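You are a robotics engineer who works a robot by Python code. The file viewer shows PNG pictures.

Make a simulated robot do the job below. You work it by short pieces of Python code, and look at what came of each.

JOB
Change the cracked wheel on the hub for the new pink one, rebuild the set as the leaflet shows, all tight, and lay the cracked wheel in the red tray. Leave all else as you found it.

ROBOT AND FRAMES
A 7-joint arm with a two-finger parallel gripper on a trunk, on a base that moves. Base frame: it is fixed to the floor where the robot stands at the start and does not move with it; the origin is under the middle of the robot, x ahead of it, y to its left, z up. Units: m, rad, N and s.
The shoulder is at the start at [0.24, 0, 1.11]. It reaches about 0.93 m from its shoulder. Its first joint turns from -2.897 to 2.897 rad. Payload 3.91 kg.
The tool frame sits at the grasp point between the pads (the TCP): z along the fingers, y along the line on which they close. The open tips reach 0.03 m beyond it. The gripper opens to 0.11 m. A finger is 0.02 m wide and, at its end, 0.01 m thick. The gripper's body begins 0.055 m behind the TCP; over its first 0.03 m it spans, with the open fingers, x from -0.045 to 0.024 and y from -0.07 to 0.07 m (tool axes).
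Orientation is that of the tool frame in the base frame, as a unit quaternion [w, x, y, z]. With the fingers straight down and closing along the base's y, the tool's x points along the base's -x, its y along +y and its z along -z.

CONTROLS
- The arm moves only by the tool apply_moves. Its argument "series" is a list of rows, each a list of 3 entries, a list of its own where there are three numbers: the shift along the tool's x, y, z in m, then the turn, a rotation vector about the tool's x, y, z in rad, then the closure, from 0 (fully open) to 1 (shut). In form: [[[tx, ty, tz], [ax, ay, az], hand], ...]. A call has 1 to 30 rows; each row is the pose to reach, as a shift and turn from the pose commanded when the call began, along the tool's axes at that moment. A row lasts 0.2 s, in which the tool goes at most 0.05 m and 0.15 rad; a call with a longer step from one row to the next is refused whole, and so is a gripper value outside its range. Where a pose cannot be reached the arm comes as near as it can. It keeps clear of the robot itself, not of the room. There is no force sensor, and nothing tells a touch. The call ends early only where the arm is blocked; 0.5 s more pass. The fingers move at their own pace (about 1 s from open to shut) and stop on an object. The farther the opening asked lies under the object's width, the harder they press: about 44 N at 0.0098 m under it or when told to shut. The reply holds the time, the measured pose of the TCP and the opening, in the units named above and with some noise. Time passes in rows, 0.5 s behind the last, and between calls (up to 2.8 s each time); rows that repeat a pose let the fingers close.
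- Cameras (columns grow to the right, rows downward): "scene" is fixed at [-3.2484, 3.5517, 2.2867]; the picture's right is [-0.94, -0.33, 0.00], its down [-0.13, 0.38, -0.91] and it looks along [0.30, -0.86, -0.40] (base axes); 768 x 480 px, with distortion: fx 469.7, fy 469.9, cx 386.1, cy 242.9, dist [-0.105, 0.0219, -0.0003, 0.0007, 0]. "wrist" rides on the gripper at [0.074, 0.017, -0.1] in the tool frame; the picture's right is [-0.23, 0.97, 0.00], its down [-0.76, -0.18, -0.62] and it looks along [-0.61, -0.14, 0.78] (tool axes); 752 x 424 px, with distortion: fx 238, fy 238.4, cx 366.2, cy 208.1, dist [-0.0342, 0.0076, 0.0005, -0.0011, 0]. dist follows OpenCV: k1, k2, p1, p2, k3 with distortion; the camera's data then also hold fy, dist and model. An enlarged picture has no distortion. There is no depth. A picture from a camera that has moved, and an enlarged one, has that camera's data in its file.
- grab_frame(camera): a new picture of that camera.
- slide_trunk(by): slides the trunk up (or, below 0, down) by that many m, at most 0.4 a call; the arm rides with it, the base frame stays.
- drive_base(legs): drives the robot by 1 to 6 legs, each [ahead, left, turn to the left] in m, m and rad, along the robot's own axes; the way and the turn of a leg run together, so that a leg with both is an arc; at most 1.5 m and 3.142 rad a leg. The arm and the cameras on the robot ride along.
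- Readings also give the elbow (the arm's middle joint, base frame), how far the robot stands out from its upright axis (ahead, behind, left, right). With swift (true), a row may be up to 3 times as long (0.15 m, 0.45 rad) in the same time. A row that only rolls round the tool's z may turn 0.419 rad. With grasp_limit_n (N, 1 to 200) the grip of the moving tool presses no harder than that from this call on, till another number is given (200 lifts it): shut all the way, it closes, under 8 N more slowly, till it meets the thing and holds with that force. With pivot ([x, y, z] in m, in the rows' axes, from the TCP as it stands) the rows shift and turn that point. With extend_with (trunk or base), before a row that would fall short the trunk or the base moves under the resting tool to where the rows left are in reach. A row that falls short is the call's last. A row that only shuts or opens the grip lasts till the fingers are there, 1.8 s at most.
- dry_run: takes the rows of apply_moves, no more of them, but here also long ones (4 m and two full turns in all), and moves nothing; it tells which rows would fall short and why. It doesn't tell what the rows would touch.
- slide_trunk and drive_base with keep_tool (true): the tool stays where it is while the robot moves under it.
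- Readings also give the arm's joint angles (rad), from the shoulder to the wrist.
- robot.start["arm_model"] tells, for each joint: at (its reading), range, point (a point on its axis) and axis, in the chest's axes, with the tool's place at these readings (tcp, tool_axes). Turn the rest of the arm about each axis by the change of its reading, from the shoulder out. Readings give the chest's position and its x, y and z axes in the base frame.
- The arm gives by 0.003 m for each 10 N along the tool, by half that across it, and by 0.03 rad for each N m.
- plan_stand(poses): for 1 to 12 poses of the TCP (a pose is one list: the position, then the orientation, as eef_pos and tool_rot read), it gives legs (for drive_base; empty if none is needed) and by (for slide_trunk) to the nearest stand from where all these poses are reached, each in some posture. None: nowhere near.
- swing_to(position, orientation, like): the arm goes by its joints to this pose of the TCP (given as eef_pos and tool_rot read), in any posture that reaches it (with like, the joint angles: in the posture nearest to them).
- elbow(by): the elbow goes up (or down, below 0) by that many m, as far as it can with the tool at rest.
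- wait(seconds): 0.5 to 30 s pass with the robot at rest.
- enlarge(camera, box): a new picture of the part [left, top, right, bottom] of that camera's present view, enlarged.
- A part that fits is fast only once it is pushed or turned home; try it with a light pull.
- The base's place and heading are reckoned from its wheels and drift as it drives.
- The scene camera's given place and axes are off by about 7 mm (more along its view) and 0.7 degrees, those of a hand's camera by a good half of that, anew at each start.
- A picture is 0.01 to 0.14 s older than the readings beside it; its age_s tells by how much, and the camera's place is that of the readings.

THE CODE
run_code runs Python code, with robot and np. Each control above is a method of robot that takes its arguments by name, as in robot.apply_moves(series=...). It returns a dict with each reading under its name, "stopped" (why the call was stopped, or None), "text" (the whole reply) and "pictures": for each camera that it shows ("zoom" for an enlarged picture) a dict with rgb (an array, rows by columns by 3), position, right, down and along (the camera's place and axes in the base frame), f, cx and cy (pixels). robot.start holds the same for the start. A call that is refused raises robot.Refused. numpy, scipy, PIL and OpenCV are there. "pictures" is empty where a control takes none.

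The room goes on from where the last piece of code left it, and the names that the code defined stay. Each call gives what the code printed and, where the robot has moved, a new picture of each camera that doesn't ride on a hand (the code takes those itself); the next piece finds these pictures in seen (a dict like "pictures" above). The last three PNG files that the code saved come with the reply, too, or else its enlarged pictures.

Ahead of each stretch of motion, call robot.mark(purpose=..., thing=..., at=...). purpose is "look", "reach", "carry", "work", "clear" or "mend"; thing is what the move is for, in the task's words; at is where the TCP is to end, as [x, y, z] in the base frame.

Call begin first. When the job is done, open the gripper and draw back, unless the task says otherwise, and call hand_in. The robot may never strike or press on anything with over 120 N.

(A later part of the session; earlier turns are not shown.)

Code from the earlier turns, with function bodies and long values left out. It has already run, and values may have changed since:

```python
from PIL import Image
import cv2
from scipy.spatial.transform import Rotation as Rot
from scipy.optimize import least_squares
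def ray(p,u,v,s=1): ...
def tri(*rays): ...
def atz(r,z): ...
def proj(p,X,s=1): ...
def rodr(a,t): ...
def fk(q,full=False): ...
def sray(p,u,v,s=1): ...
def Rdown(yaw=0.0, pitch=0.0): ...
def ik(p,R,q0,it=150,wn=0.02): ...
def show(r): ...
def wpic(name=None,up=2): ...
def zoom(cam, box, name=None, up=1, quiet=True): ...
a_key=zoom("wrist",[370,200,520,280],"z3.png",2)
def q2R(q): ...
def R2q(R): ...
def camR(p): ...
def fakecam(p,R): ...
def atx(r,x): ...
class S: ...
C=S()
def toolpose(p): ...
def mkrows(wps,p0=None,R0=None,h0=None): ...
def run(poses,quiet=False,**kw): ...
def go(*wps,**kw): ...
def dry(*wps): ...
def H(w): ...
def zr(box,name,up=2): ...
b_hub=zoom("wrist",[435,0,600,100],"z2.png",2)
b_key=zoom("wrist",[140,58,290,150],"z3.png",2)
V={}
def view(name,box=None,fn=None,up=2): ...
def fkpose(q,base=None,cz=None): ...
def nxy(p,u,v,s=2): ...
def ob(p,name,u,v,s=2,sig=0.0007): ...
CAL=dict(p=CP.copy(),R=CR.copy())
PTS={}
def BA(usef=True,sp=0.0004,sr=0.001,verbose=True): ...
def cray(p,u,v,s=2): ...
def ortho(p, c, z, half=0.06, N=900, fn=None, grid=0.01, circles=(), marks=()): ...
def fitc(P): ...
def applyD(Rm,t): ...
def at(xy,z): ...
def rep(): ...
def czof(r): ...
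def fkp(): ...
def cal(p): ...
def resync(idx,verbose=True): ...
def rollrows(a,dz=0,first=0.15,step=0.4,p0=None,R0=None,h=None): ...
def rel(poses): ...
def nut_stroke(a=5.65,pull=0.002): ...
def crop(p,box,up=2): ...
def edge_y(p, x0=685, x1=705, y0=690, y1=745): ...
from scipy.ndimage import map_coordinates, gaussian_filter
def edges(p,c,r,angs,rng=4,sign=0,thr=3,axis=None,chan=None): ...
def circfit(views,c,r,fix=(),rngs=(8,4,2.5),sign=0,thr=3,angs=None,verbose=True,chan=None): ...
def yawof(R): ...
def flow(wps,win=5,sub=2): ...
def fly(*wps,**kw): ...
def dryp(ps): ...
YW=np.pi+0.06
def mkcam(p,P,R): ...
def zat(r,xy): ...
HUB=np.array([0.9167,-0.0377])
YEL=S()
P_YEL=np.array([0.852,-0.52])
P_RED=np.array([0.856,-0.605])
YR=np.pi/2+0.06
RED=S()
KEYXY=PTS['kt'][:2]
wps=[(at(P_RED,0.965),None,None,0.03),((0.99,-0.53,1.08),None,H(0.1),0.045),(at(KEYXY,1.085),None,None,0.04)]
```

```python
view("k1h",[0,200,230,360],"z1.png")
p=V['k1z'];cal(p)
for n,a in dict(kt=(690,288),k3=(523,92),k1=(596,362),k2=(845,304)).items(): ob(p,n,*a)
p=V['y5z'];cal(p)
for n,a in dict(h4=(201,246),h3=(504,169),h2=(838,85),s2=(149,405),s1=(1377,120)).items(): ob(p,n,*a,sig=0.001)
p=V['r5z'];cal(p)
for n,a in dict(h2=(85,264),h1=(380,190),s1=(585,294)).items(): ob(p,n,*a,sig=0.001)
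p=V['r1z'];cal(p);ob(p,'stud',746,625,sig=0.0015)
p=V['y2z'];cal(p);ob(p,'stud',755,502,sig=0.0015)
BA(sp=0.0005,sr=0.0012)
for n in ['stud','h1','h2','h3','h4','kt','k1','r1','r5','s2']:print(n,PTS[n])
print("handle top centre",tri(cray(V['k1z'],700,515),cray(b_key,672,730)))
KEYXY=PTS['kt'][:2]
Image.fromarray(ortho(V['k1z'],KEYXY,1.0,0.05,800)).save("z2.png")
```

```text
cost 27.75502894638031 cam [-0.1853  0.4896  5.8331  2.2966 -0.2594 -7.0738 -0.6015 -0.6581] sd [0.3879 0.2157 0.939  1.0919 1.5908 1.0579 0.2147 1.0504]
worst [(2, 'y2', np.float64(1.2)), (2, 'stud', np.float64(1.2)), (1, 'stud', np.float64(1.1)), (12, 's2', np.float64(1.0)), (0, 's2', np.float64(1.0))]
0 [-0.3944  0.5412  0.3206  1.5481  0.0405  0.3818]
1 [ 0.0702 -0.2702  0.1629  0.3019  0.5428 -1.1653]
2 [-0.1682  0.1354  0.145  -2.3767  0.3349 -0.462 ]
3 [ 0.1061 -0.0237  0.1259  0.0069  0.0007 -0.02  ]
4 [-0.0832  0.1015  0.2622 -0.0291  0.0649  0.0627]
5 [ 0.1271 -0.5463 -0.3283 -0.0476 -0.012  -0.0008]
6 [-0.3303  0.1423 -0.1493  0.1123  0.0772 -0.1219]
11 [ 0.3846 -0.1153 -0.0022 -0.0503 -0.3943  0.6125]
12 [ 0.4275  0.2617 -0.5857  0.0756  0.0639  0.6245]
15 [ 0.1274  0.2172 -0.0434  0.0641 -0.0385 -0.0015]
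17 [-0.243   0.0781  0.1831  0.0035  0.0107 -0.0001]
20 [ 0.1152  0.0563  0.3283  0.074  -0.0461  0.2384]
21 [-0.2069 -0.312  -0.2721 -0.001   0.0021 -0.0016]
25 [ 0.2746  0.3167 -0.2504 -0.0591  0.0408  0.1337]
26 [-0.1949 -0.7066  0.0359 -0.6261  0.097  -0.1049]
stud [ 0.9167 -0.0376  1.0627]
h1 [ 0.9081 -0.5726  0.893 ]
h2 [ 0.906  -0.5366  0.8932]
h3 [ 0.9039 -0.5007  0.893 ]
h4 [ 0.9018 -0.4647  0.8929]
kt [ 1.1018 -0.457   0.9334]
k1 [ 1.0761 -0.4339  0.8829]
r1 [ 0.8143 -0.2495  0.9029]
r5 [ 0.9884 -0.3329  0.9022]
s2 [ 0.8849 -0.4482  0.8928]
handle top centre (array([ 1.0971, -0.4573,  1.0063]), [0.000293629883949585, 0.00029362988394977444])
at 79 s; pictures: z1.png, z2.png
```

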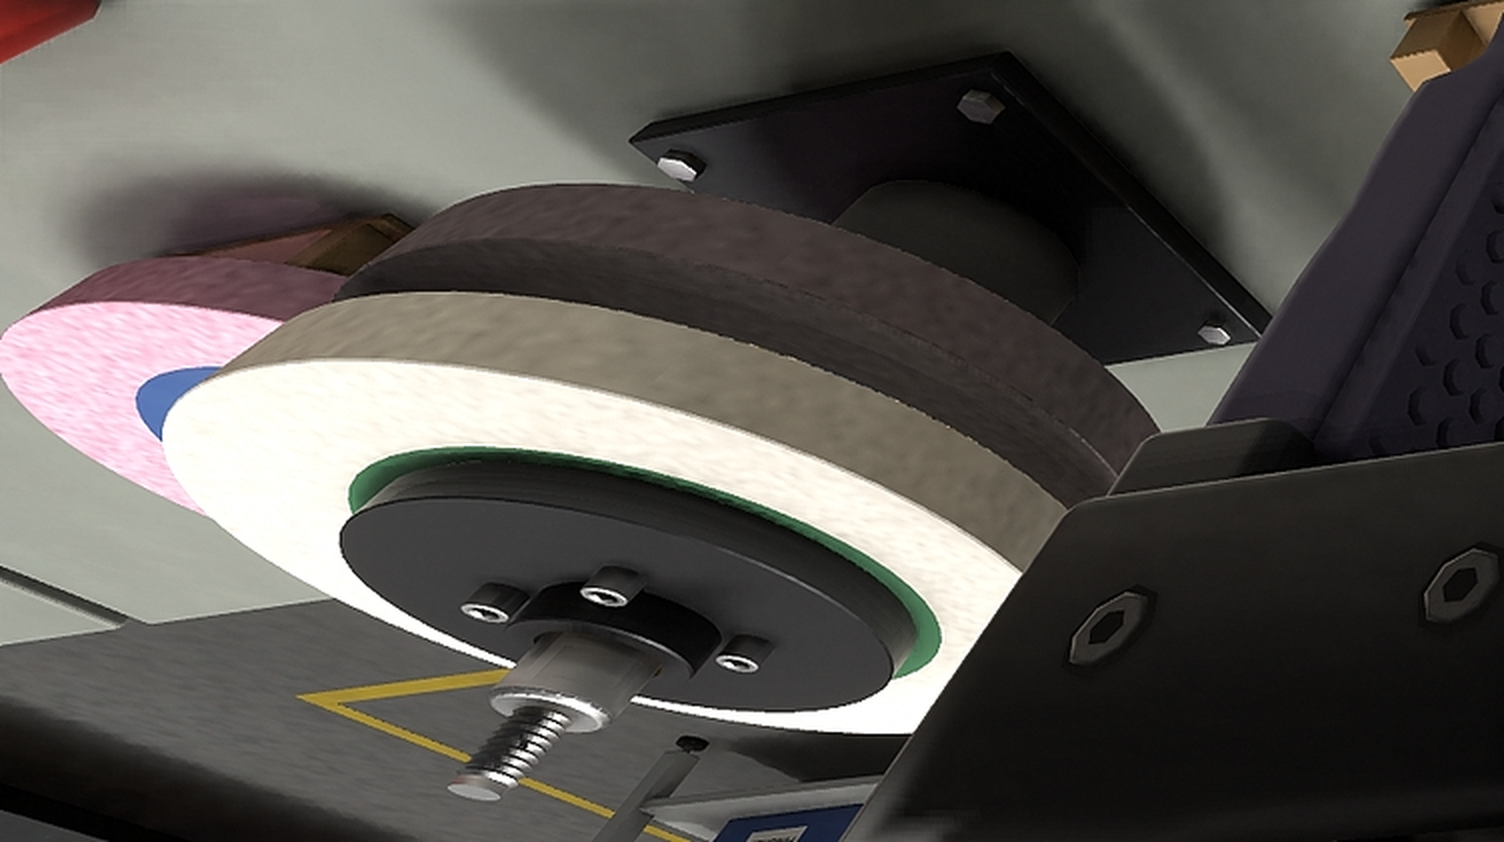

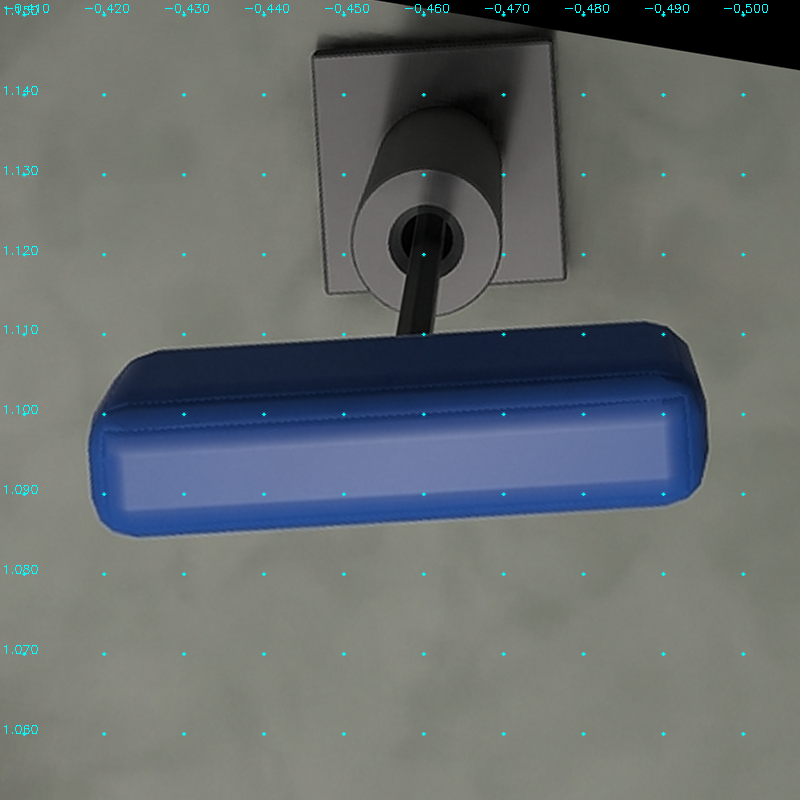

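```python
def up2(p): return np.array(Image.fromarray(p['rgb']).resize((1504,842),Image.LANCZOS))
def darkmid(p,y,x,half=30):
    g=gaussian_filter(up2(p).astype(float).mean(2),1.0)[y-1:y+2,x-half:x+half].mean(0);d=np.gradient(g)
    a=np.argmin(d[:half]);b=half+np.argmax(d[half:]);return x-half+(a+b)/2,b-a
SH=[]
for p,L in [(b_key,[(470,679),(540,678),(615,676)]),(V['n1k'],[(600,253),(640,229),(685,200)]),(a_key,[(600,337),(630,341),(660,345)]),(V['k1z'],[(340,692),(362,692),(383,693)])]:
    for y,x in L:
        m,w=darkmid(p,y,x);SH.append(cray(p,m,y));print(round(m,1),y,w,end=" | ")
def res(x):
    a=np.array([x[0],x[1],0.95]);d=np.array([x[2],x[3],1.]);return np.array([((o-a)@np.cross(dd,d))/np.linalg.norm(np.cross(dd,d))*1000 for o,dd in SH])
s=least_squares(res,[1.1,-0.457,0,0],x_scale=0.001);print("\n",s.x,s.fun.round(2))
from scipy.spatial import ConvexHull
import itertools
sph=np.array([[np.cos(a)*np.cos(b),np.sin(a)*np.cos(b),np.sin(b)] for a in np.linspace(0,2*np.pi,24,endpoint=False) for b in np.linspace(-np.pi/2,np.pi/2,13)])
def bluecont(p):
    im=p['rgb'].astype(int);m=((im[...,2]-im[...,0]>14)&(im[...,2]-im[...,1]>4)&(im[...,1]>=im[...,0]-1)).astype(np.uint8)
    m=cv2.morphologyEx(m,cv2.MORPH_OPEN,np.ones((3,3)))
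    c=max(cv2.findContours(m,cv2.RETR_EXTERNAL,cv2.CHAIN_APPROX_NONE)[0],key=cv2.contourArea)[:,0,:].astype(float);return c[::4]
def boxres(x,cp,cont,dims=None):
    R=Rot.from_rotvec(x[3:6]).as_matrix();h=x[6:9];r=x[9]
    pts=np.concatenate([sph*r+(h-r)*np.array(sg) for sg in itertools.product([-1,1],repeat=3)])@R.T+x[:3]
    eq=ConvexHull(proj(cp,pts)).equations;return ((cont@eq[:,:2].T+eq[:,2]).max(1)+0.5)
HV=[(cal(p),bluecont(p)) for p in (b_key,V['k1z'])]
s2=least_squares(lambda x:np.concatenate([boxres(x,*v) for v in HV]+[[(x[3]+s.x[3])/0.002,(x[4]-s.x[2])/0.002]]),[1.097,-0.457,0.996,0,0,0.06,0.009,0.038,0.009,0.004],x_scale=0.001,loss='soft_l1');print(s2.x,np.std(s2.fun))
```

```text
678.0 470 34 | 677.0 540 34 | 675.5 615 35 | 252.5 600 27 | 227.5 640 27 | 199.5 685 29 | 335.5 600 25 | 340.5 630 25 | 345.0 660 26 | 692.0 340 36 | 692.0 362 38 | 692.5 383 37 | 
 [ 1.0993 -0.4571 -0.0379  0.0074] [-0.07 -0.07  0.    0.07  0.06  0.03  0.18  0.16  0.24  0.22  0.2   0.11]
[ 1.0976 -0.4569  0.9979 -0.0002 -0.0377  0.0599  0.0091  0.038   0.0112  0.0062] 0.41510566042052444
at 79 s; pictures: none, as the robot has not moved
```

```python
KEY=S();KXY=np.array([1.1016,-0.4569])
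wps=[(at(KXY,1.05),Rdown(YR),H(0.042),0.03),(at(KXY,1.0),None,None,0.025),(at(KXY,0.986),None,None,0.01)]
dryp(flow(wps))
robot.mark(purpose="reach",thing="hex key",at=[1.1016,-0.4569,0.986])
fly(*wps);rep()
view("k2z",[280,90,470,260],"z1.png");
```

```text
every row is in reach
rows 17
t 83.0 cmd [ 1.1016 -0.4569  0.986 ] dp mm [-1.8 -1.5  0. ] dr [ 0.001 -0.001  0.002] w 0.0422 q [-0.201, 1.716, 1.555, 1.257, 1.436, 1.63, 0.445] cz 1.1117
FK [ 1.1013 -0.4562  0.9855] err mm [-0.34  0.69 -0.52] rot mrad [-0.9  1.1  2.6] w 0.0422 q [-0.201  1.716  1.555  1.257  1.436  1.63   0.445] [0.4392, -0.1957, 1.1117]
at 83 s; pictures: scene, z1.png
```

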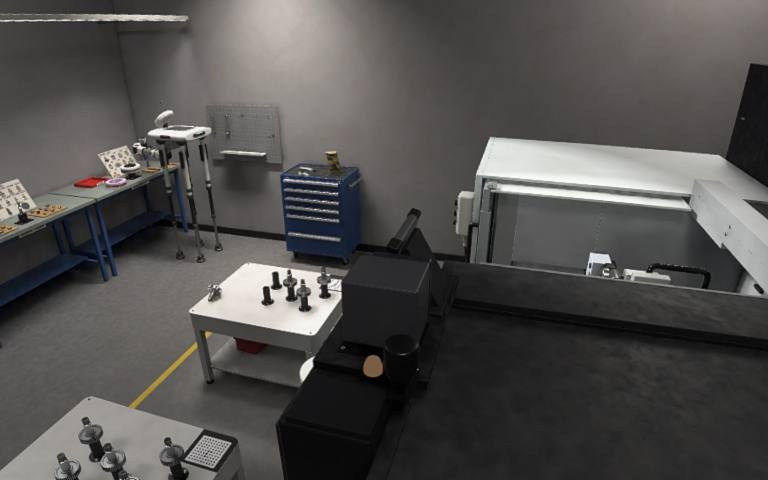

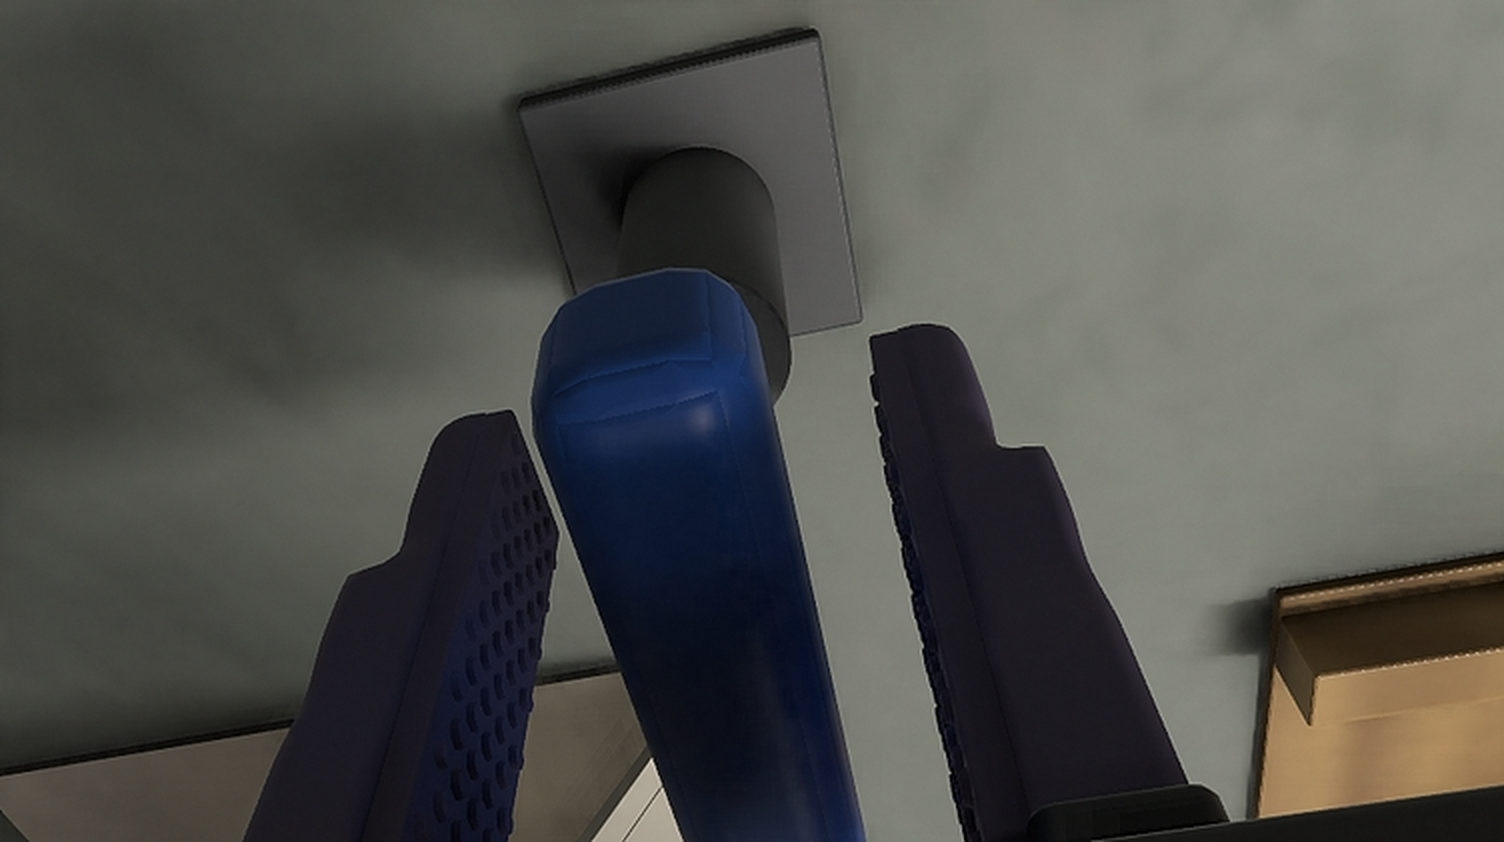

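```python
go((C.p+[0,-0.0006,0],None,H(0.026),0.01),(None,None,1.0,0.01));rep()
KEY.pick=(C.p.copy(),C.R.copy(),fkp());view("k3z",[280,90,470,260],"z1.png")
robot.mark(purpose="carry",thing="hex key",at=[0.897,-0.059,1.15])
fly((C.p+[0,0,0.075],None,None,0.025));rep()
view("k4z",[305,90,430,160],"z2.png");ps=zoom("scene",[130,145,170,185],"z3.png",1.5)
```

```text
t 84.2 cmd [ 1.1016 -0.4575  0.986 ] dp mm [-1.7 -0.9 -0.2] dr [0.    0.    0.002] w 0.0172 q [-0.201, 1.716, 1.555, 1.257, 1.436, 1.63, 0.445] cz 1.1117
FK [ 1.1013 -0.4562  0.9855] err mm [-0.34  1.29 -0.52] rot mrad [-0.9  1.1  2.6] w 0.0172 q [-0.201  1.716  1.555  1.257  1.436  1.63   0.445] [0.4392, -0.1957, 1.1117]
rows 5
t 85.7 cmd [ 1.1016 -0.4575  1.061 ] dp mm [-0.9 -1.2 -1.7] dr [ 0.001 -0.001  0.002] w 0.0172 q [-0.168, 1.817, 1.485, 1.169, 1.374, 1.744, 0.478] cz 1.105
FK [ 1.1009 -0.4575  1.0593] err mm [-0.65  0.03 -1.7 ] rot mrad [0.1 1.  2. ] w 0.0172 q [-0.168  1.817  1.485  1.169  1.374  1.744  0.478] [0.4389, -0.195, 1.105]
at 86 s; pictures: scene, z1.png, z2.png, z3.png
```

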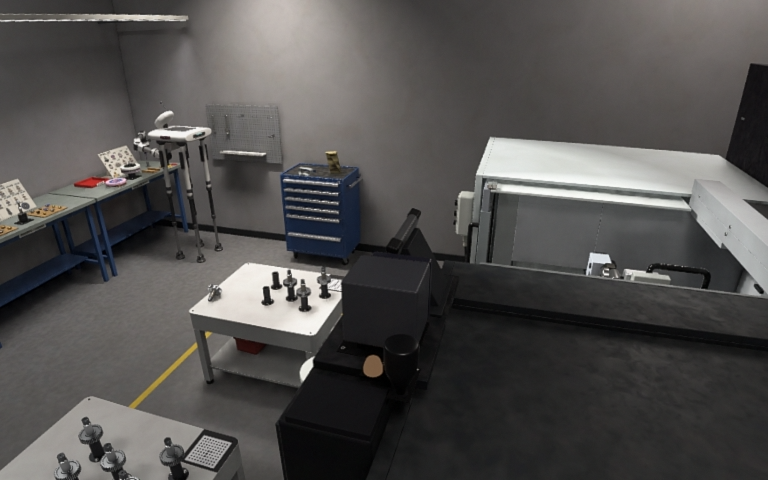

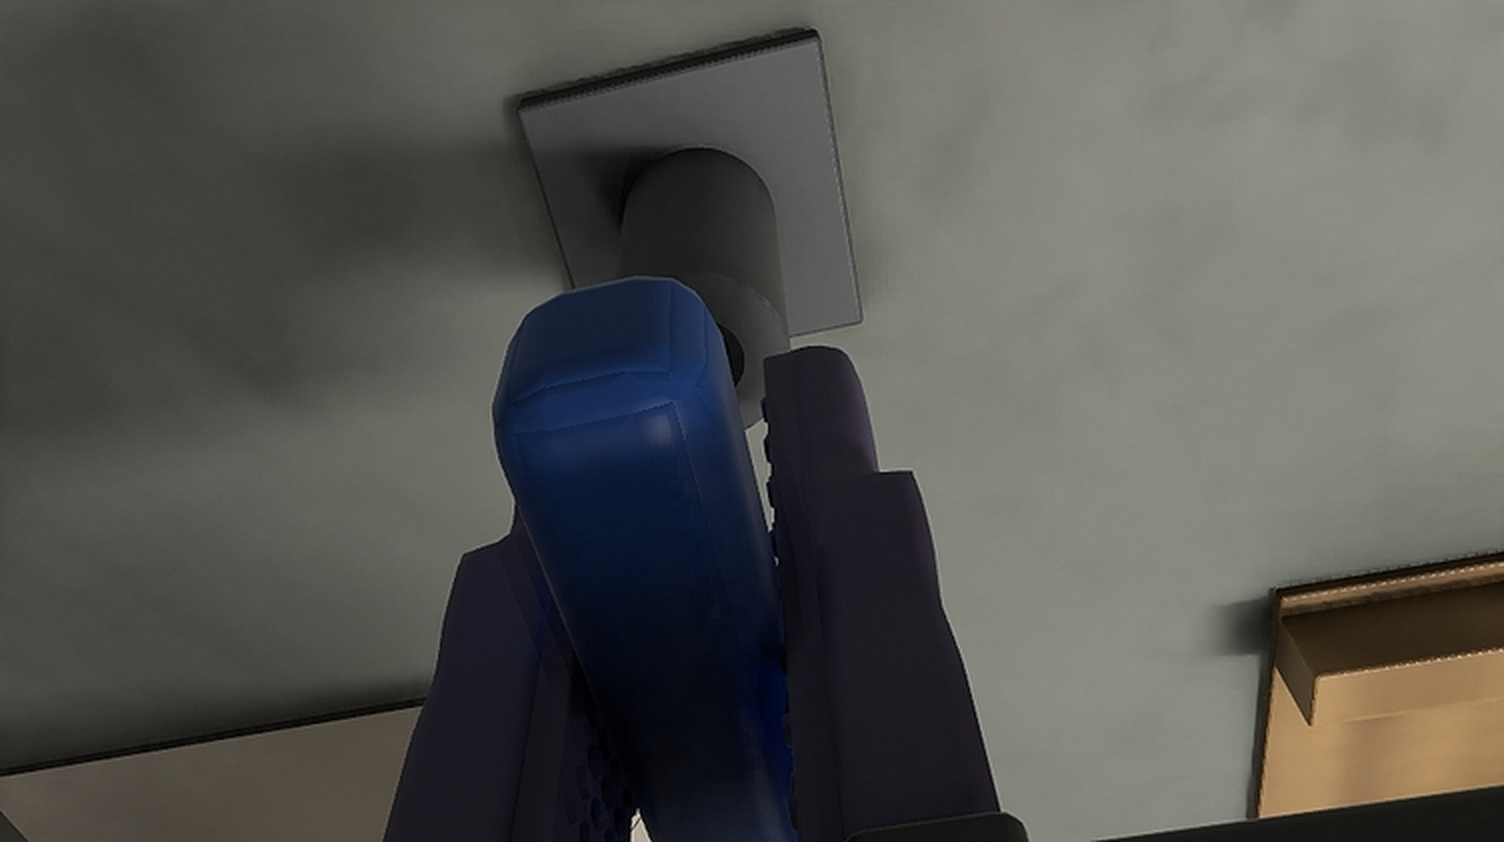

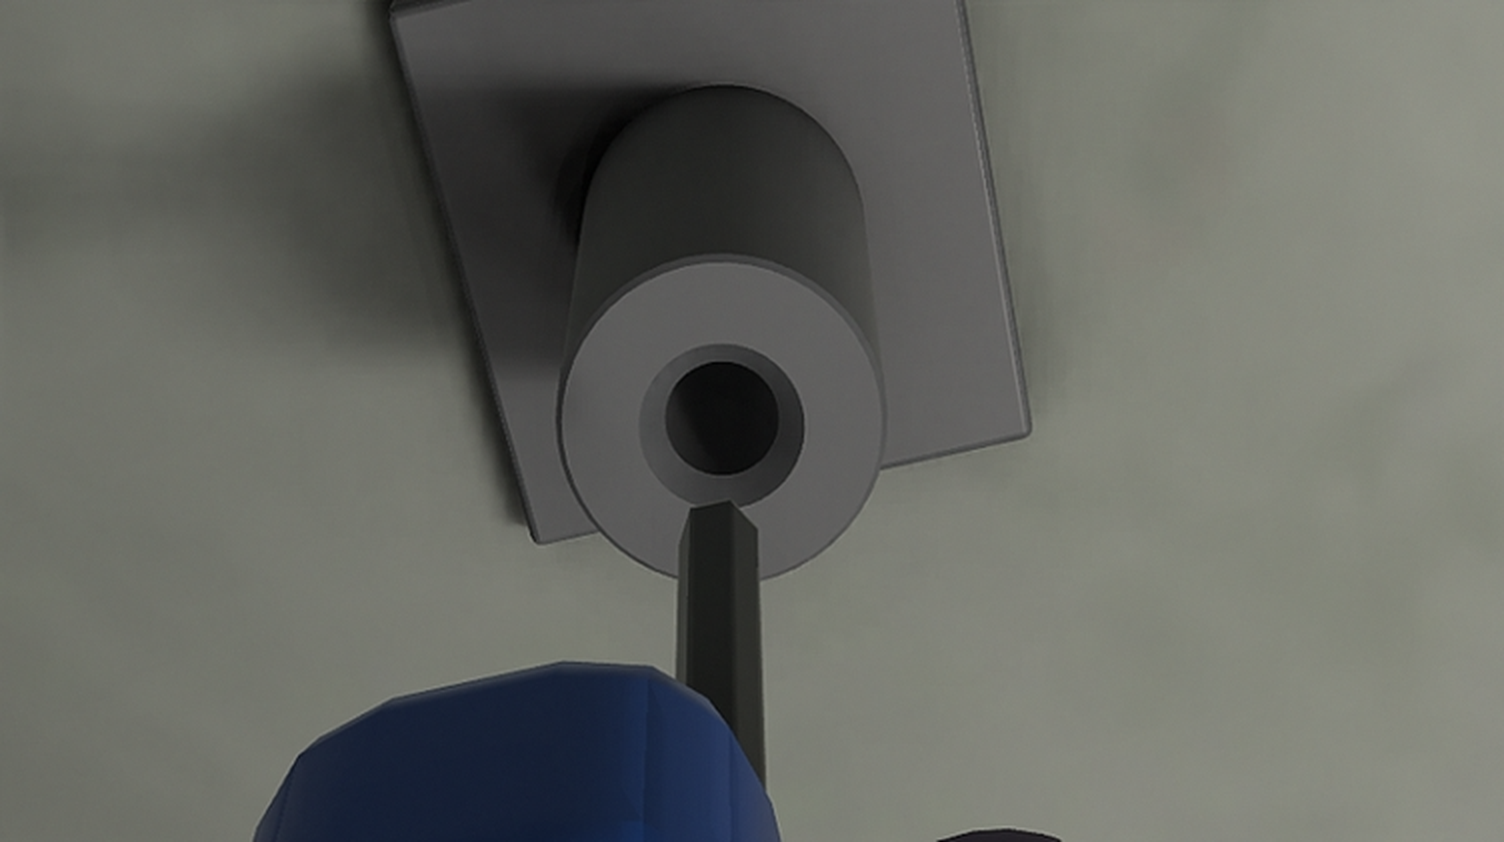

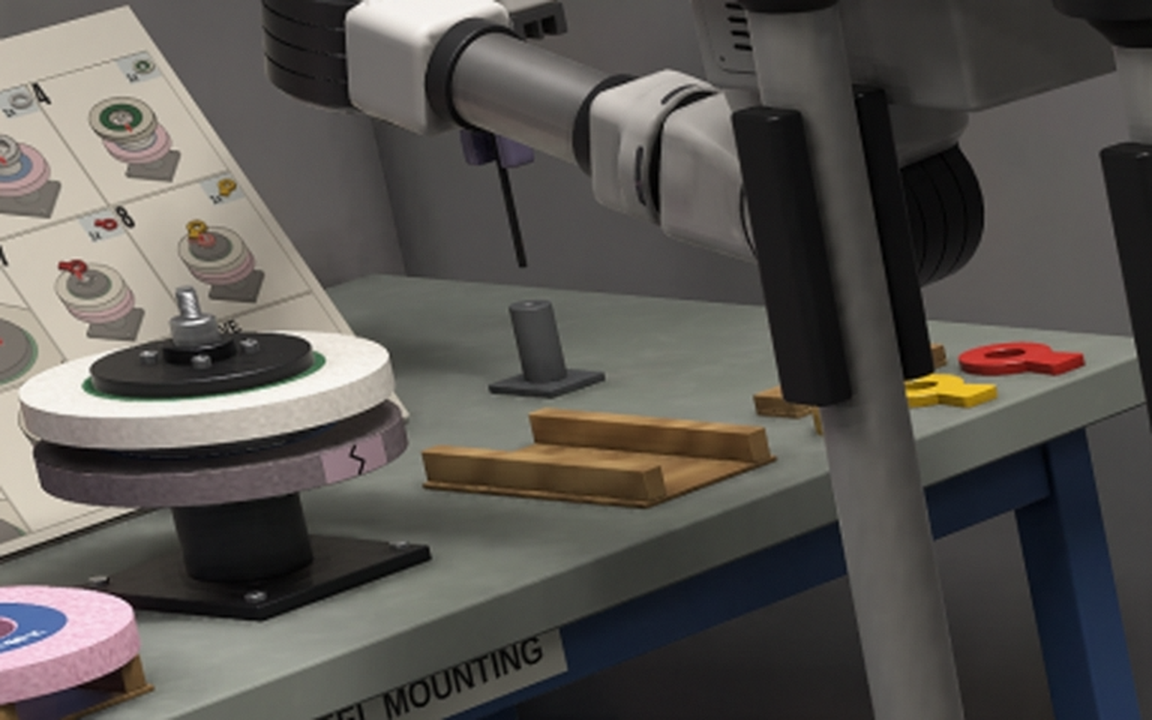

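```python
def tray_(p,u,v,s=2):  # ray in tool frame
    return CAL['p'],CAL['R']@nxy(p,u,v,s)
p=V['k4z']
for z in (0.100,0.102):
    c=[atz(tray_(p,*a),z) for a in [(679,545),(690,508),(730,501),(758,530)]];print(np.array(c)*1000,(c[0]+c[3])/2*1000,np.degrees(np.arctan2(*(c[3]-c[0])[[1,0]])))
print(tri(cray(V['r3y'],953,324),cray(V['k1h'],737,661)),tri(cray(V['r3y'],366,458),cray(V['k1h'],604,594)))
print(tri(cray(V['r3y'],953,324),cray(b_hub,537,349)))
print("stud from k1h",zat(cray(V['k1h'],474,790),HUB),"post",zat(cray(V['k1h'],550,709),HUB))
for z in (1.0275,):
    a=atz(cray(V['r3y'],953,324),z);b=atz(cray(V['r3y'],366,458),z);print(a,b,np.linalg.norm(a-b)/2**.5)
x=circfit([V['r3z']],at(HUB,1.01),0.0657,fix='r',sign=1,rngs=(14,6,3))
x=circfit([V['r3z'],V['k1h'],V['y1z'],V['n1z']],at(HUB,1.022),0.06,rngs=(4,3,2))
Image.fromarray(np.hstack([ortho(V['r3y'],a,1.0275,0.007,600,grid=0.002),ortho(V['r3y'],b,1.0275,0.007,600,grid=0.002)])).save("z1.png")
```

```text
[[  0.1397  -3.8863 100.    ]
 [  2.5707  -2.5034 100.    ]
 [  2.4356   0.3554 100.    ]
 [ -0.0379   1.8215 100.    ]] [  0.0509  -1.0324 100.    ] 91.78220154402732
[[ -0.6192  -4.1064 102.    ]
 [  1.8368  -2.7093 102.    ]
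 [  1.7004   0.179  102.    ]
 [ -0.7986   1.6601 102.    ]] [ -0.7089  -1.2232 102.    ] 91.78220154402737
(array([ 0.899 , -0.0571,  1.0247]), [0.00022410624837295587, 0.00022410624837295958]) (array([ 0.9371, -0.0549,  1.0249]), [0.0002160258765180407, 0.00021602587651813784])
(array([ 0.8991, -0.0571,  1.0252]), [7.094658109608166e-05, 7.094658109607372e-05])
stud from k1h [ 0.9168 -0.0377  1.062 ] post [ 0.9166 -0.0378  1.0432]
[ 0.8992 -0.0579  1.0275] [ 0.9368 -0.0556  1.0275] 0.0266261369636726
circle [ 0.9171 -0.0374  1.0104  0.0657] n 60 inl 57 med 0.049
circle [ 0.9169 -0.0376  1.0211  0.0595] n 178 inl 149 med 0.164
at 86 s; pictures: z1.png
```

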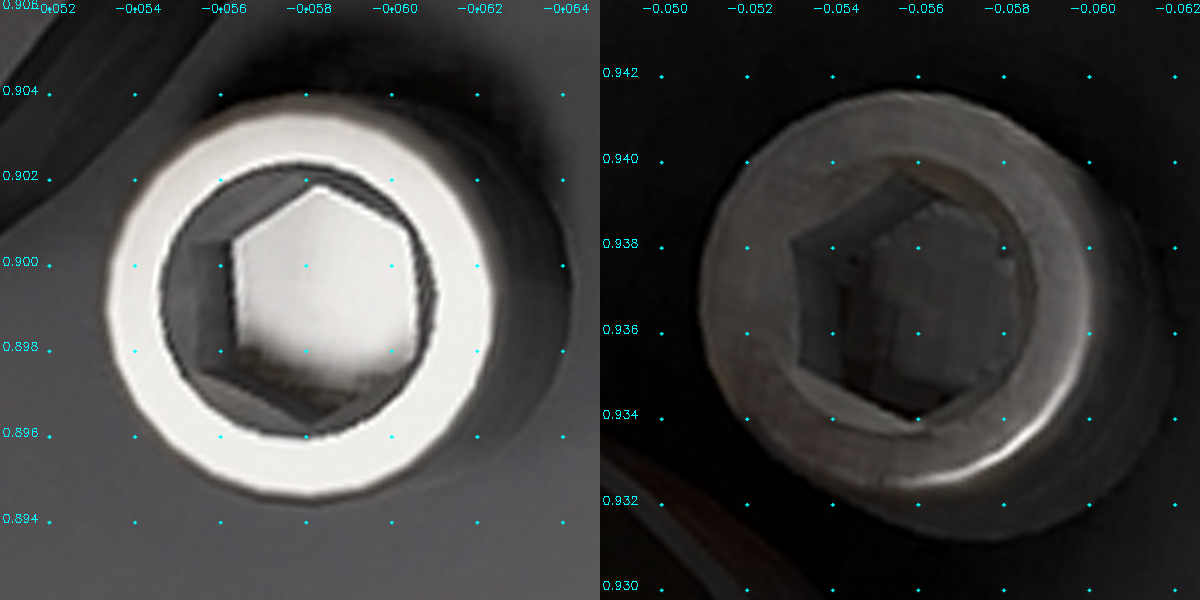

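```python
KEY.tip=np.array([-0.0005,-0.0012,0.1015])
HUB=np.array([0.9168,-0.0376]);BY=0.060
SCR=[HUB+0.027*np.array([np.cos(a),np.sin(a)]) for a in BY+np.pi/4+np.arange(4)*np.pi/2];ZS=1.0256
print(SCR)
def other(r):
    C.r=r;C.q=np.array(r['joint angles']);C.log.append((C.p.copy(),C.R.copy(),None,None,r));show(r)
r=robot.slide_trunk(by=0.05);C.p=C.p+[0,0,0.05];other(r);rep()
def tcp_for(tip,R): return np.array(tip)-R@KEY.tip
Y0=BY-np.pi/6
R0=Rdown(Y0)
wps=[((1.03,-0.25,1.165),Rdown(0.6),None,0.04),(tcp_for(at(SCR[2],1.062),R0),R0,None,0.04),(tcp_for(at(SCR[2],ZS+0.012),R0),None,None,0.015),(tcp_for(at(SCR[2],ZS+0.004),R0),None,None,0.006)]
ps=flow(wps);dryp(ps)
print(np.array([p+R@KEY.tip for p,R,h in ps]).round(3))
```

```text
[array([ 0.9347, -0.0174]), array([ 0.8966, -0.0197]), array([ 0.8989, -0.0578]), array([ 0.937 , -0.0555])]
stopped None; time 86.9; eef_pos [1.0998, -0.4585, 1.1084]; tool_rot [0.0, 0.729, -0.685, 0.0]; gripper_width 0.0172; joint angles [-0.168, 1.822, 1.489, 1.166, 1.368, 1.742, 0.48]; robot x, y, heading [0.3007, -0.1955, 0.003]; chest position [0.4399, -0.1951, 1.1532]; 
FK [ 1.1014 -0.4572  1.1089] err mm [-0.22  0.32 -2.12] rot mrad [-0.8  0.9  2.9] w 0.0172 q [-0.168  1.822  1.489  1.166  1.368  1.742  0.48 ] [0.4399, -0.1951, 1.1532]
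every row is in reach
[[ 1.102 -0.454  1.01 ]
 [ 1.097 -0.44   1.014]
 [ 1.089 -0.416  1.02 ]
 [ 1.079 -0.388  1.027]
 [ 1.069 -0.361  1.035]
 [ 1.06  -0.333  1.042]
 [ 1.05  -0.306  1.049]
 [ 1.041 -0.278  1.056]
 [ 1.029 -0.251  1.061]
 [ 1.014 -0.225  1.063]
 [ 0.996 -0.199  1.063]
 [ 0.978 -0.174  1.063]
 [ 0.961 -0.148  1.063]
 [ 0.943 -0.122  1.062]
 [ 0.925 -0.096  1.062]
 [ 0.909 -0.073  1.061]
 [ 0.901 -0.06   1.055]
 [ 0.899 -0.058  1.044]
 [ 0.899 -0.058  1.036]
 [ 0.899 -0.058  1.031]
 [ 0.899 -0.058  1.03 ]]
at 87 s; pictures: scene
```

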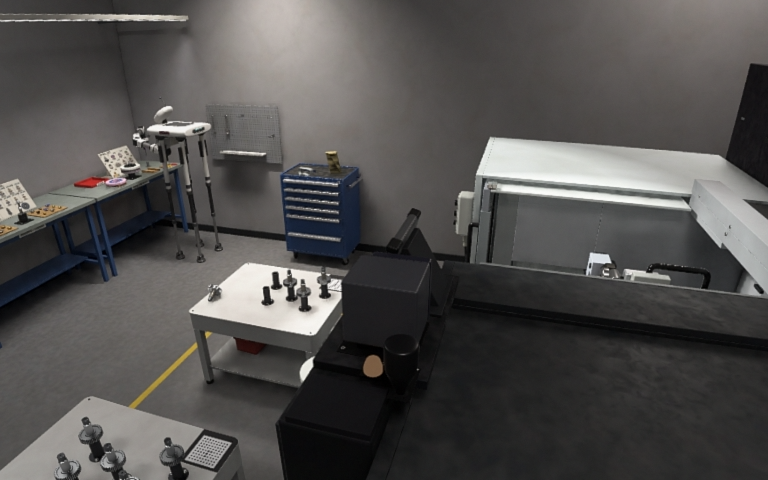

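```python
C.p=C.p+[0,0,-0.001]
wps[-1]=(tcp_for(at(SCR[2],ZS+0.005),R0),None,None,0.006)
fly(*wps);rep();print(C.r['text'])
KB=[305,90,430,160]
view("s1",KB,"z1.png");view("s1w",[280,60,470,200],"z2.png");
```

```text
rows 21
t 91.3 cmd [ 0.899  -0.0565  1.1321] dp mm [-1.3 -0.3 -0.1] dr [-0.    -0.002  0.002] w 0.0172 q [-1.457, 1.798, 1.187, 2.08, 1.182, 1.78, 2.89] cz 1.1543
FK [ 0.8993 -0.0562  1.1316] err mm [ 0.31  0.32 -0.46] rot mrad [ 2.4 -3.4  4.7] w 0.0172 q [-1.457  1.798  1.187  2.08   1.182  1.78   2.89 ] [0.4408, -0.1962, 1.1543]
time: 91.3
eef_pos: [0.8977, -0.0568, 1.132]
tool_rot: [0.001, 0.229, 0.974, 0.0]
gripper_width: 0.0172
joint angles: [-1.457, 1.798, 1.187, 2.08, 1.182, 1.78, 2.89]
elbow: [0.6136, 0.1466, 1.2479]
joints allow a turn about the tool's z of: [0.175, -1.047]
trunk travel left (down, up): [-0.671, 0.012]
robot x, y, heading: [0.3007, -0.1955, 0.003]
stands out: [0.649, 0.34, 0.415, 0.34]
chest position: [0.4408, -0.1962, 1.1543]
chest axes: [[1.0, -0.0035, 0.0], [0.0035, 1.0, 0.0], [0.0, 0.0, 1.0]]
at 91 s; pictures: scene, z1.png, z2.png
```

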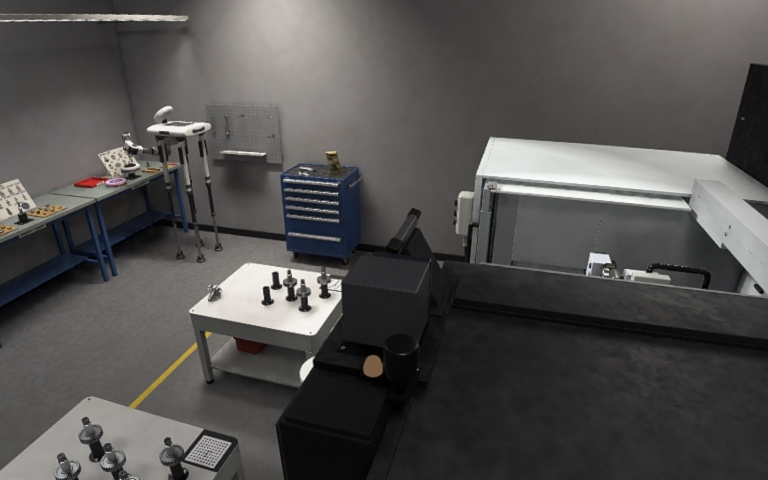

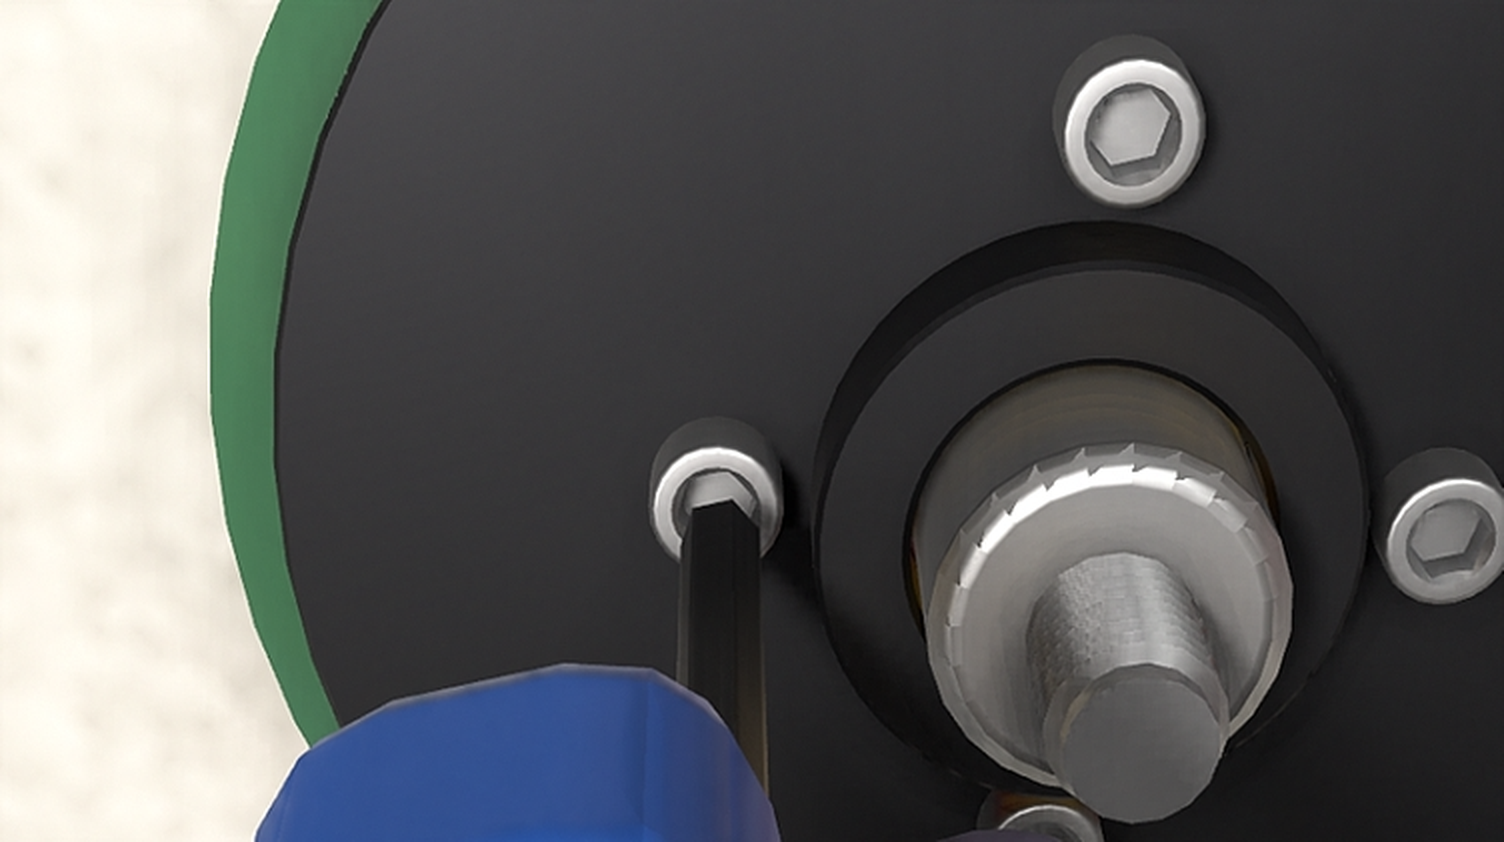

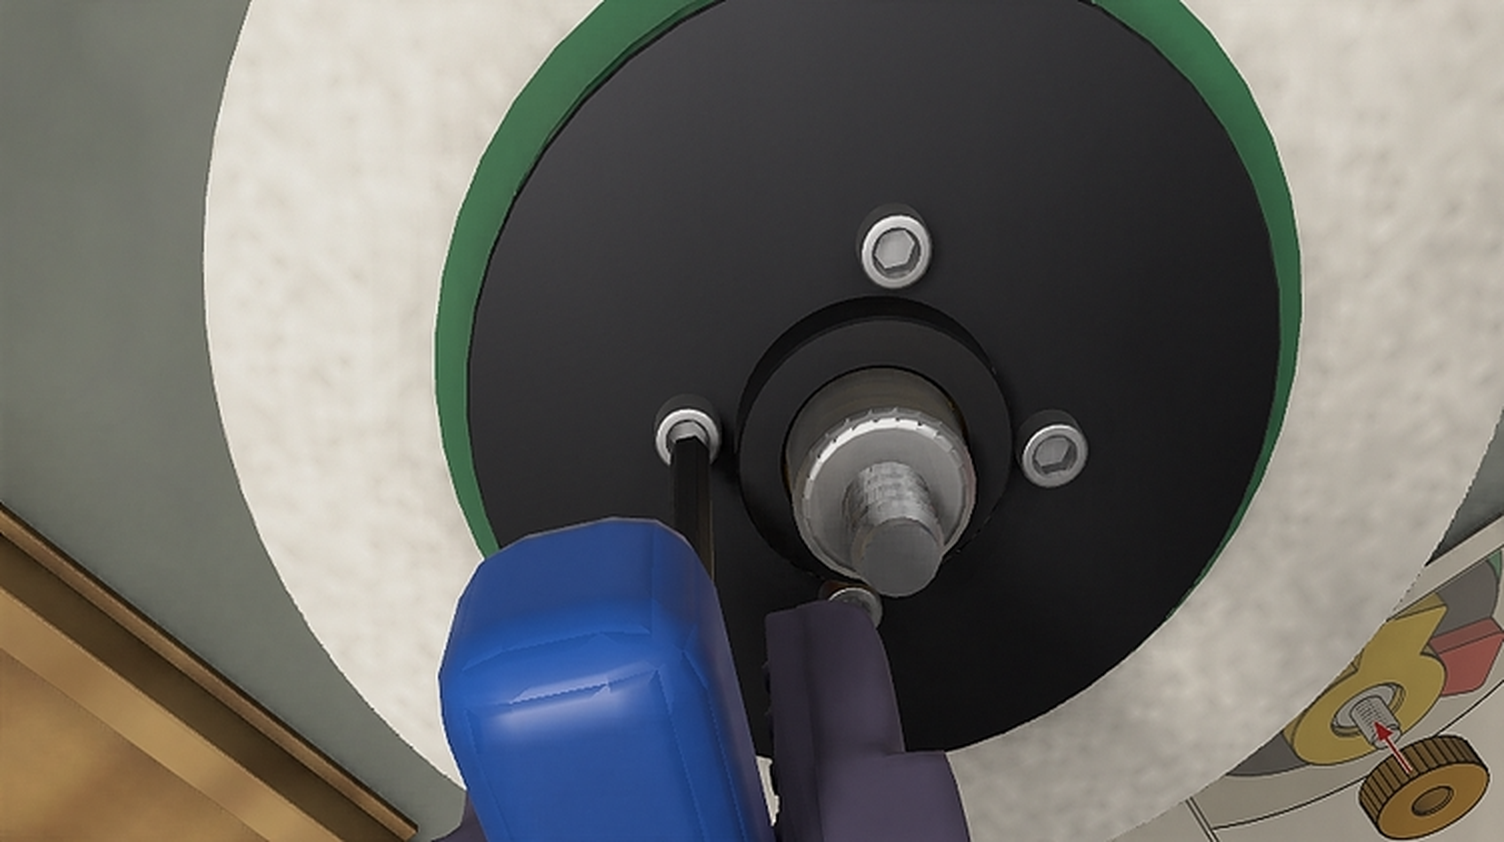

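```python
ZG=1.0102
def vispose(pw,verbose=False):
    """tool pose corrected by the label circle"""
    c=cal(pw);P,R=c['tool']
    x=circfit([pw],at(HUB,ZG),0.0657,fix='r',sign=1,rngs=(10,5,2.5),verbose=verbose)
    d=at(HUB,ZG)-x[:3];return P+d,R,d
P,R,d=vispose(V['s1w'],True);print("corr",d*1000)
tip=P+R@KEY.tip;print("tip-screw",(tip-at(SCR[2],ZS))*1000)
c=mkcam(V['s1'],P,R)
for k in (2,1,0):
    x=circfit([c],at(SCR[k],ZS),0.0033,fix='z',rngs=(5,3,2),sign=1);print(k,(x[:2]-SCR[k])*1000)
print([ (atz(ray(c,*a,2),ZS)[:2]-SCR[k])*1000 for k,a in [(2,(716,511)),(1,(1133,134)),(0,(1446,541))]])
```

```text
circle [ 0.9171 -0.0371  1.0098  0.0657] n 69 inl 68 med 0.051
corr [-0.2962 -0.4658  0.4103]
tip-screw [0.3687 0.106  4.9511]
circle [ 0.8992 -0.0579  1.0256  0.0033] n 85 inl 85 med 0.018
2 [ 0.3014 -0.0581]
circle [ 0.8969 -0.0198  1.0256  0.0033] n 120 inl 120 med 0.011
1 [ 0.2933 -0.1119]
circle [ 0.9349 -0.0175  1.0256  0.0032] n 83 inl 83 med 0.021
0 [ 0.1449 -0.109 ]
[array([ 0.2411, -0.018 ]), array([ 0.2599, -0.0757]), array([-0.0336, -0.3375])]
at 91 s; pictures: none, as the robot has not moved
```

```python
SCR=[s+[0.00025,-0.0001] for s in SCR]
KW=[280,60,470,200]
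def keystate(k,name="z1.png",ztop=None):
    pw=view("kw",KW);pz=view("kz",KB,name)
    P,R,d=vispose(pw);tip=P+R@KEY.tip
    e=tip-at(SCR[k],ZS if ztop is None else ztop)
    cm=C.p+C.R@KEY.tip-at(SCR[k],ZS if ztop is None else ztop)
    print("tip-screw mm",(e*1000).round(2),"cmd",(cm*1000).round(2),"corr",(d*1000).round(2),"rot err",(Rot.from_matrix(R@C.R.T).as_rotvec()*1000).round(1),"q7",C.q[6],"w",C.r['gripper_width'])
    return e,cm,P,R
robot.mark(purpose="work",thing="flange screw",at=[float(x) for x in C.p-[0,0,0.009]])
go((C.p-[0,0,0.009],None,None,0.003));rep();keystate(2);
```

```text
t 92.1 cmd [ 0.899  -0.0565  1.1231] dp mm [-2.  -0.9  1.7] dr [ 0.001 -0.004  0.001] w 0.0172 q [-1.461, 1.787, 1.196, 2.094, 1.192, 1.772, 2.887] cz 1.1545
FK [ 0.8979 -0.0568  1.1251] err mm [-1.07 -0.33  2.04] rot mrad [ 0.1 -3.7  3.1] w 0.0172 q [-1.461  1.787  1.196  2.094  1.192  1.772  2.887] [0.4405, -0.1964, 1.1545]
tip-screw mm [-1.03 -0.13 -1.25] cmd [-0.25  0.1  -4.  ] corr [-0.08  0.09  0.71] rot err [ 0.1 -3.7  3.1] q7 2.887 w 0.0172
at 92 s; pictures: scene, z1.png
```

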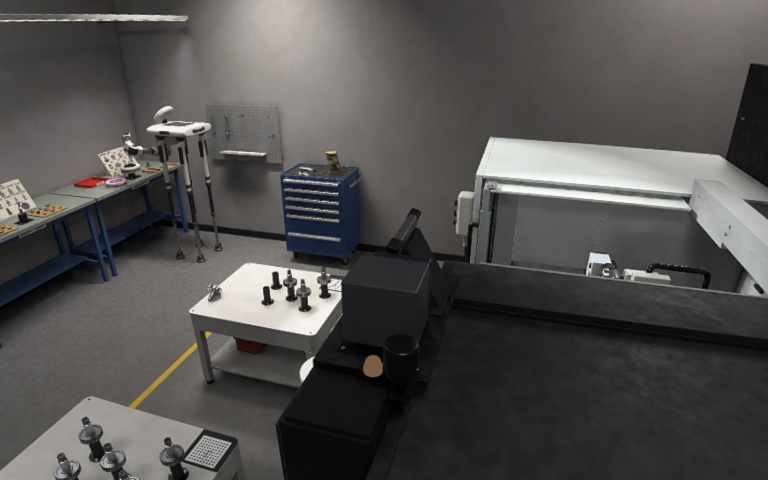

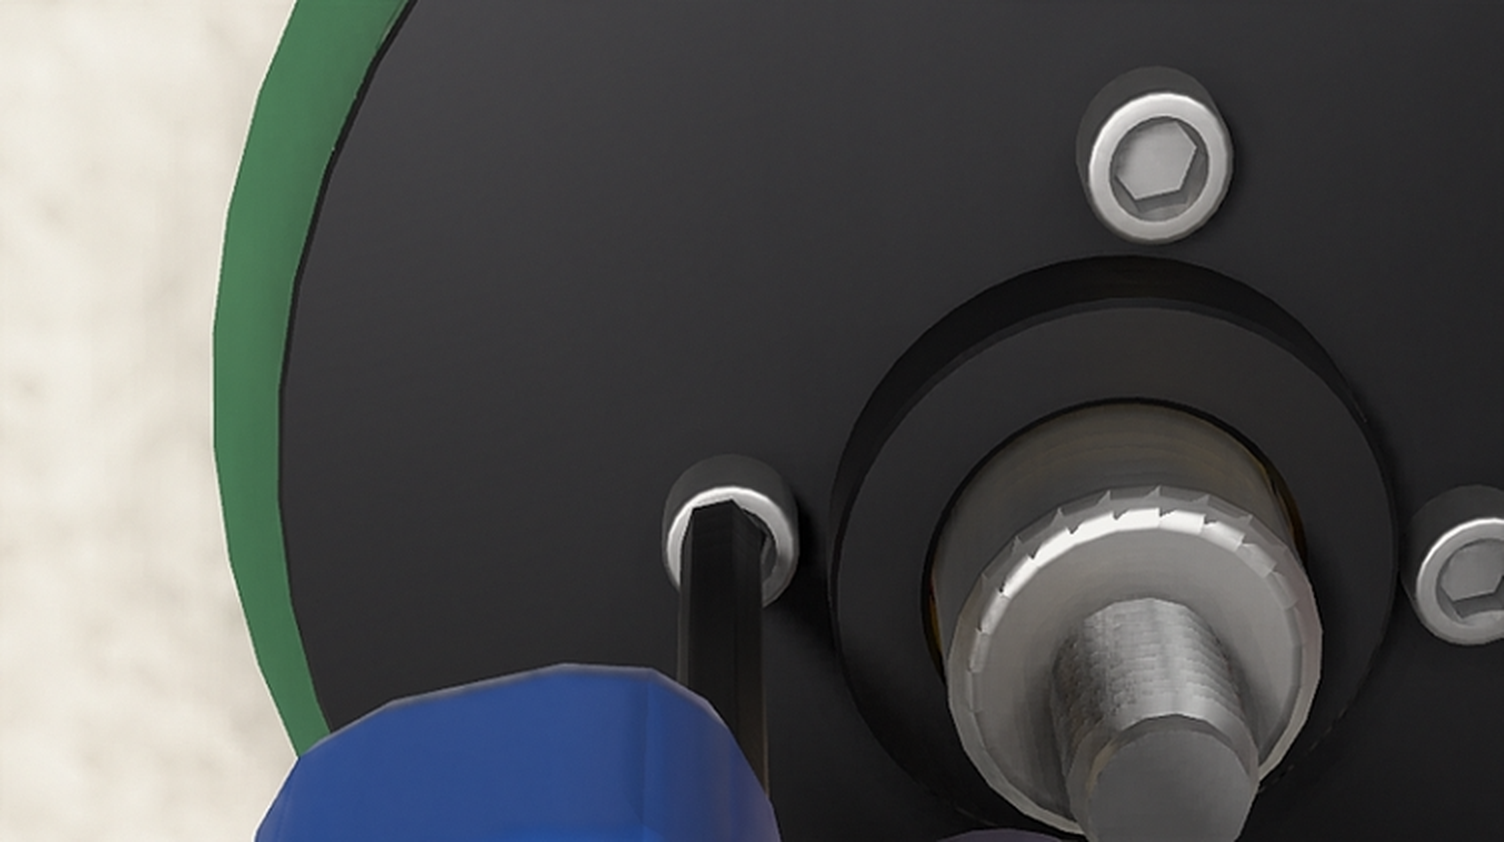

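```python
KEY.tip=np.array([0.0,-0.00105,0.1002])
robot.mark(purpose="mend",thing="flange screw",at=[float(x) for x in C.p+[0.0015,0,0]])
go((C.p+[0.0008,0,0.0018],None,None,0.003),(C.p+[0.0016,0,0.0012],None,None,0.003),(C.p+[0.0016,0,-0.001],None,None,0.003));rep();keystate(2);
```

```text
t 92.9 cmd [ 0.9006 -0.0565  1.1221] dp mm [-2.4 -1.9  3.4] dr [-0.004 -0.001  0.001] w 0.0172 q [-1.456, 1.784, 1.201, 2.086, 1.194, 1.772, 2.89] cz 1.1545
FK [ 0.9002 -0.0563  1.1239] err mm [-0.38  0.21  1.83] rot mrad [-3.9 -1.   3.8] w 0.0172 q [-1.456  1.784  1.201  2.086  1.194  1.772  2.89 ] [0.4404, -0.1965, 1.1545]
tip-screw mm [ 0.04  0.34 -0.69] cmd [ 0.97  0.46 -3.7 ] corr [-0.65  0.07  1.18] rot err [-3.9 -1.   3.8] q7 2.89 w 0.0172
at 93 s; pictures: scene, z1.png
```

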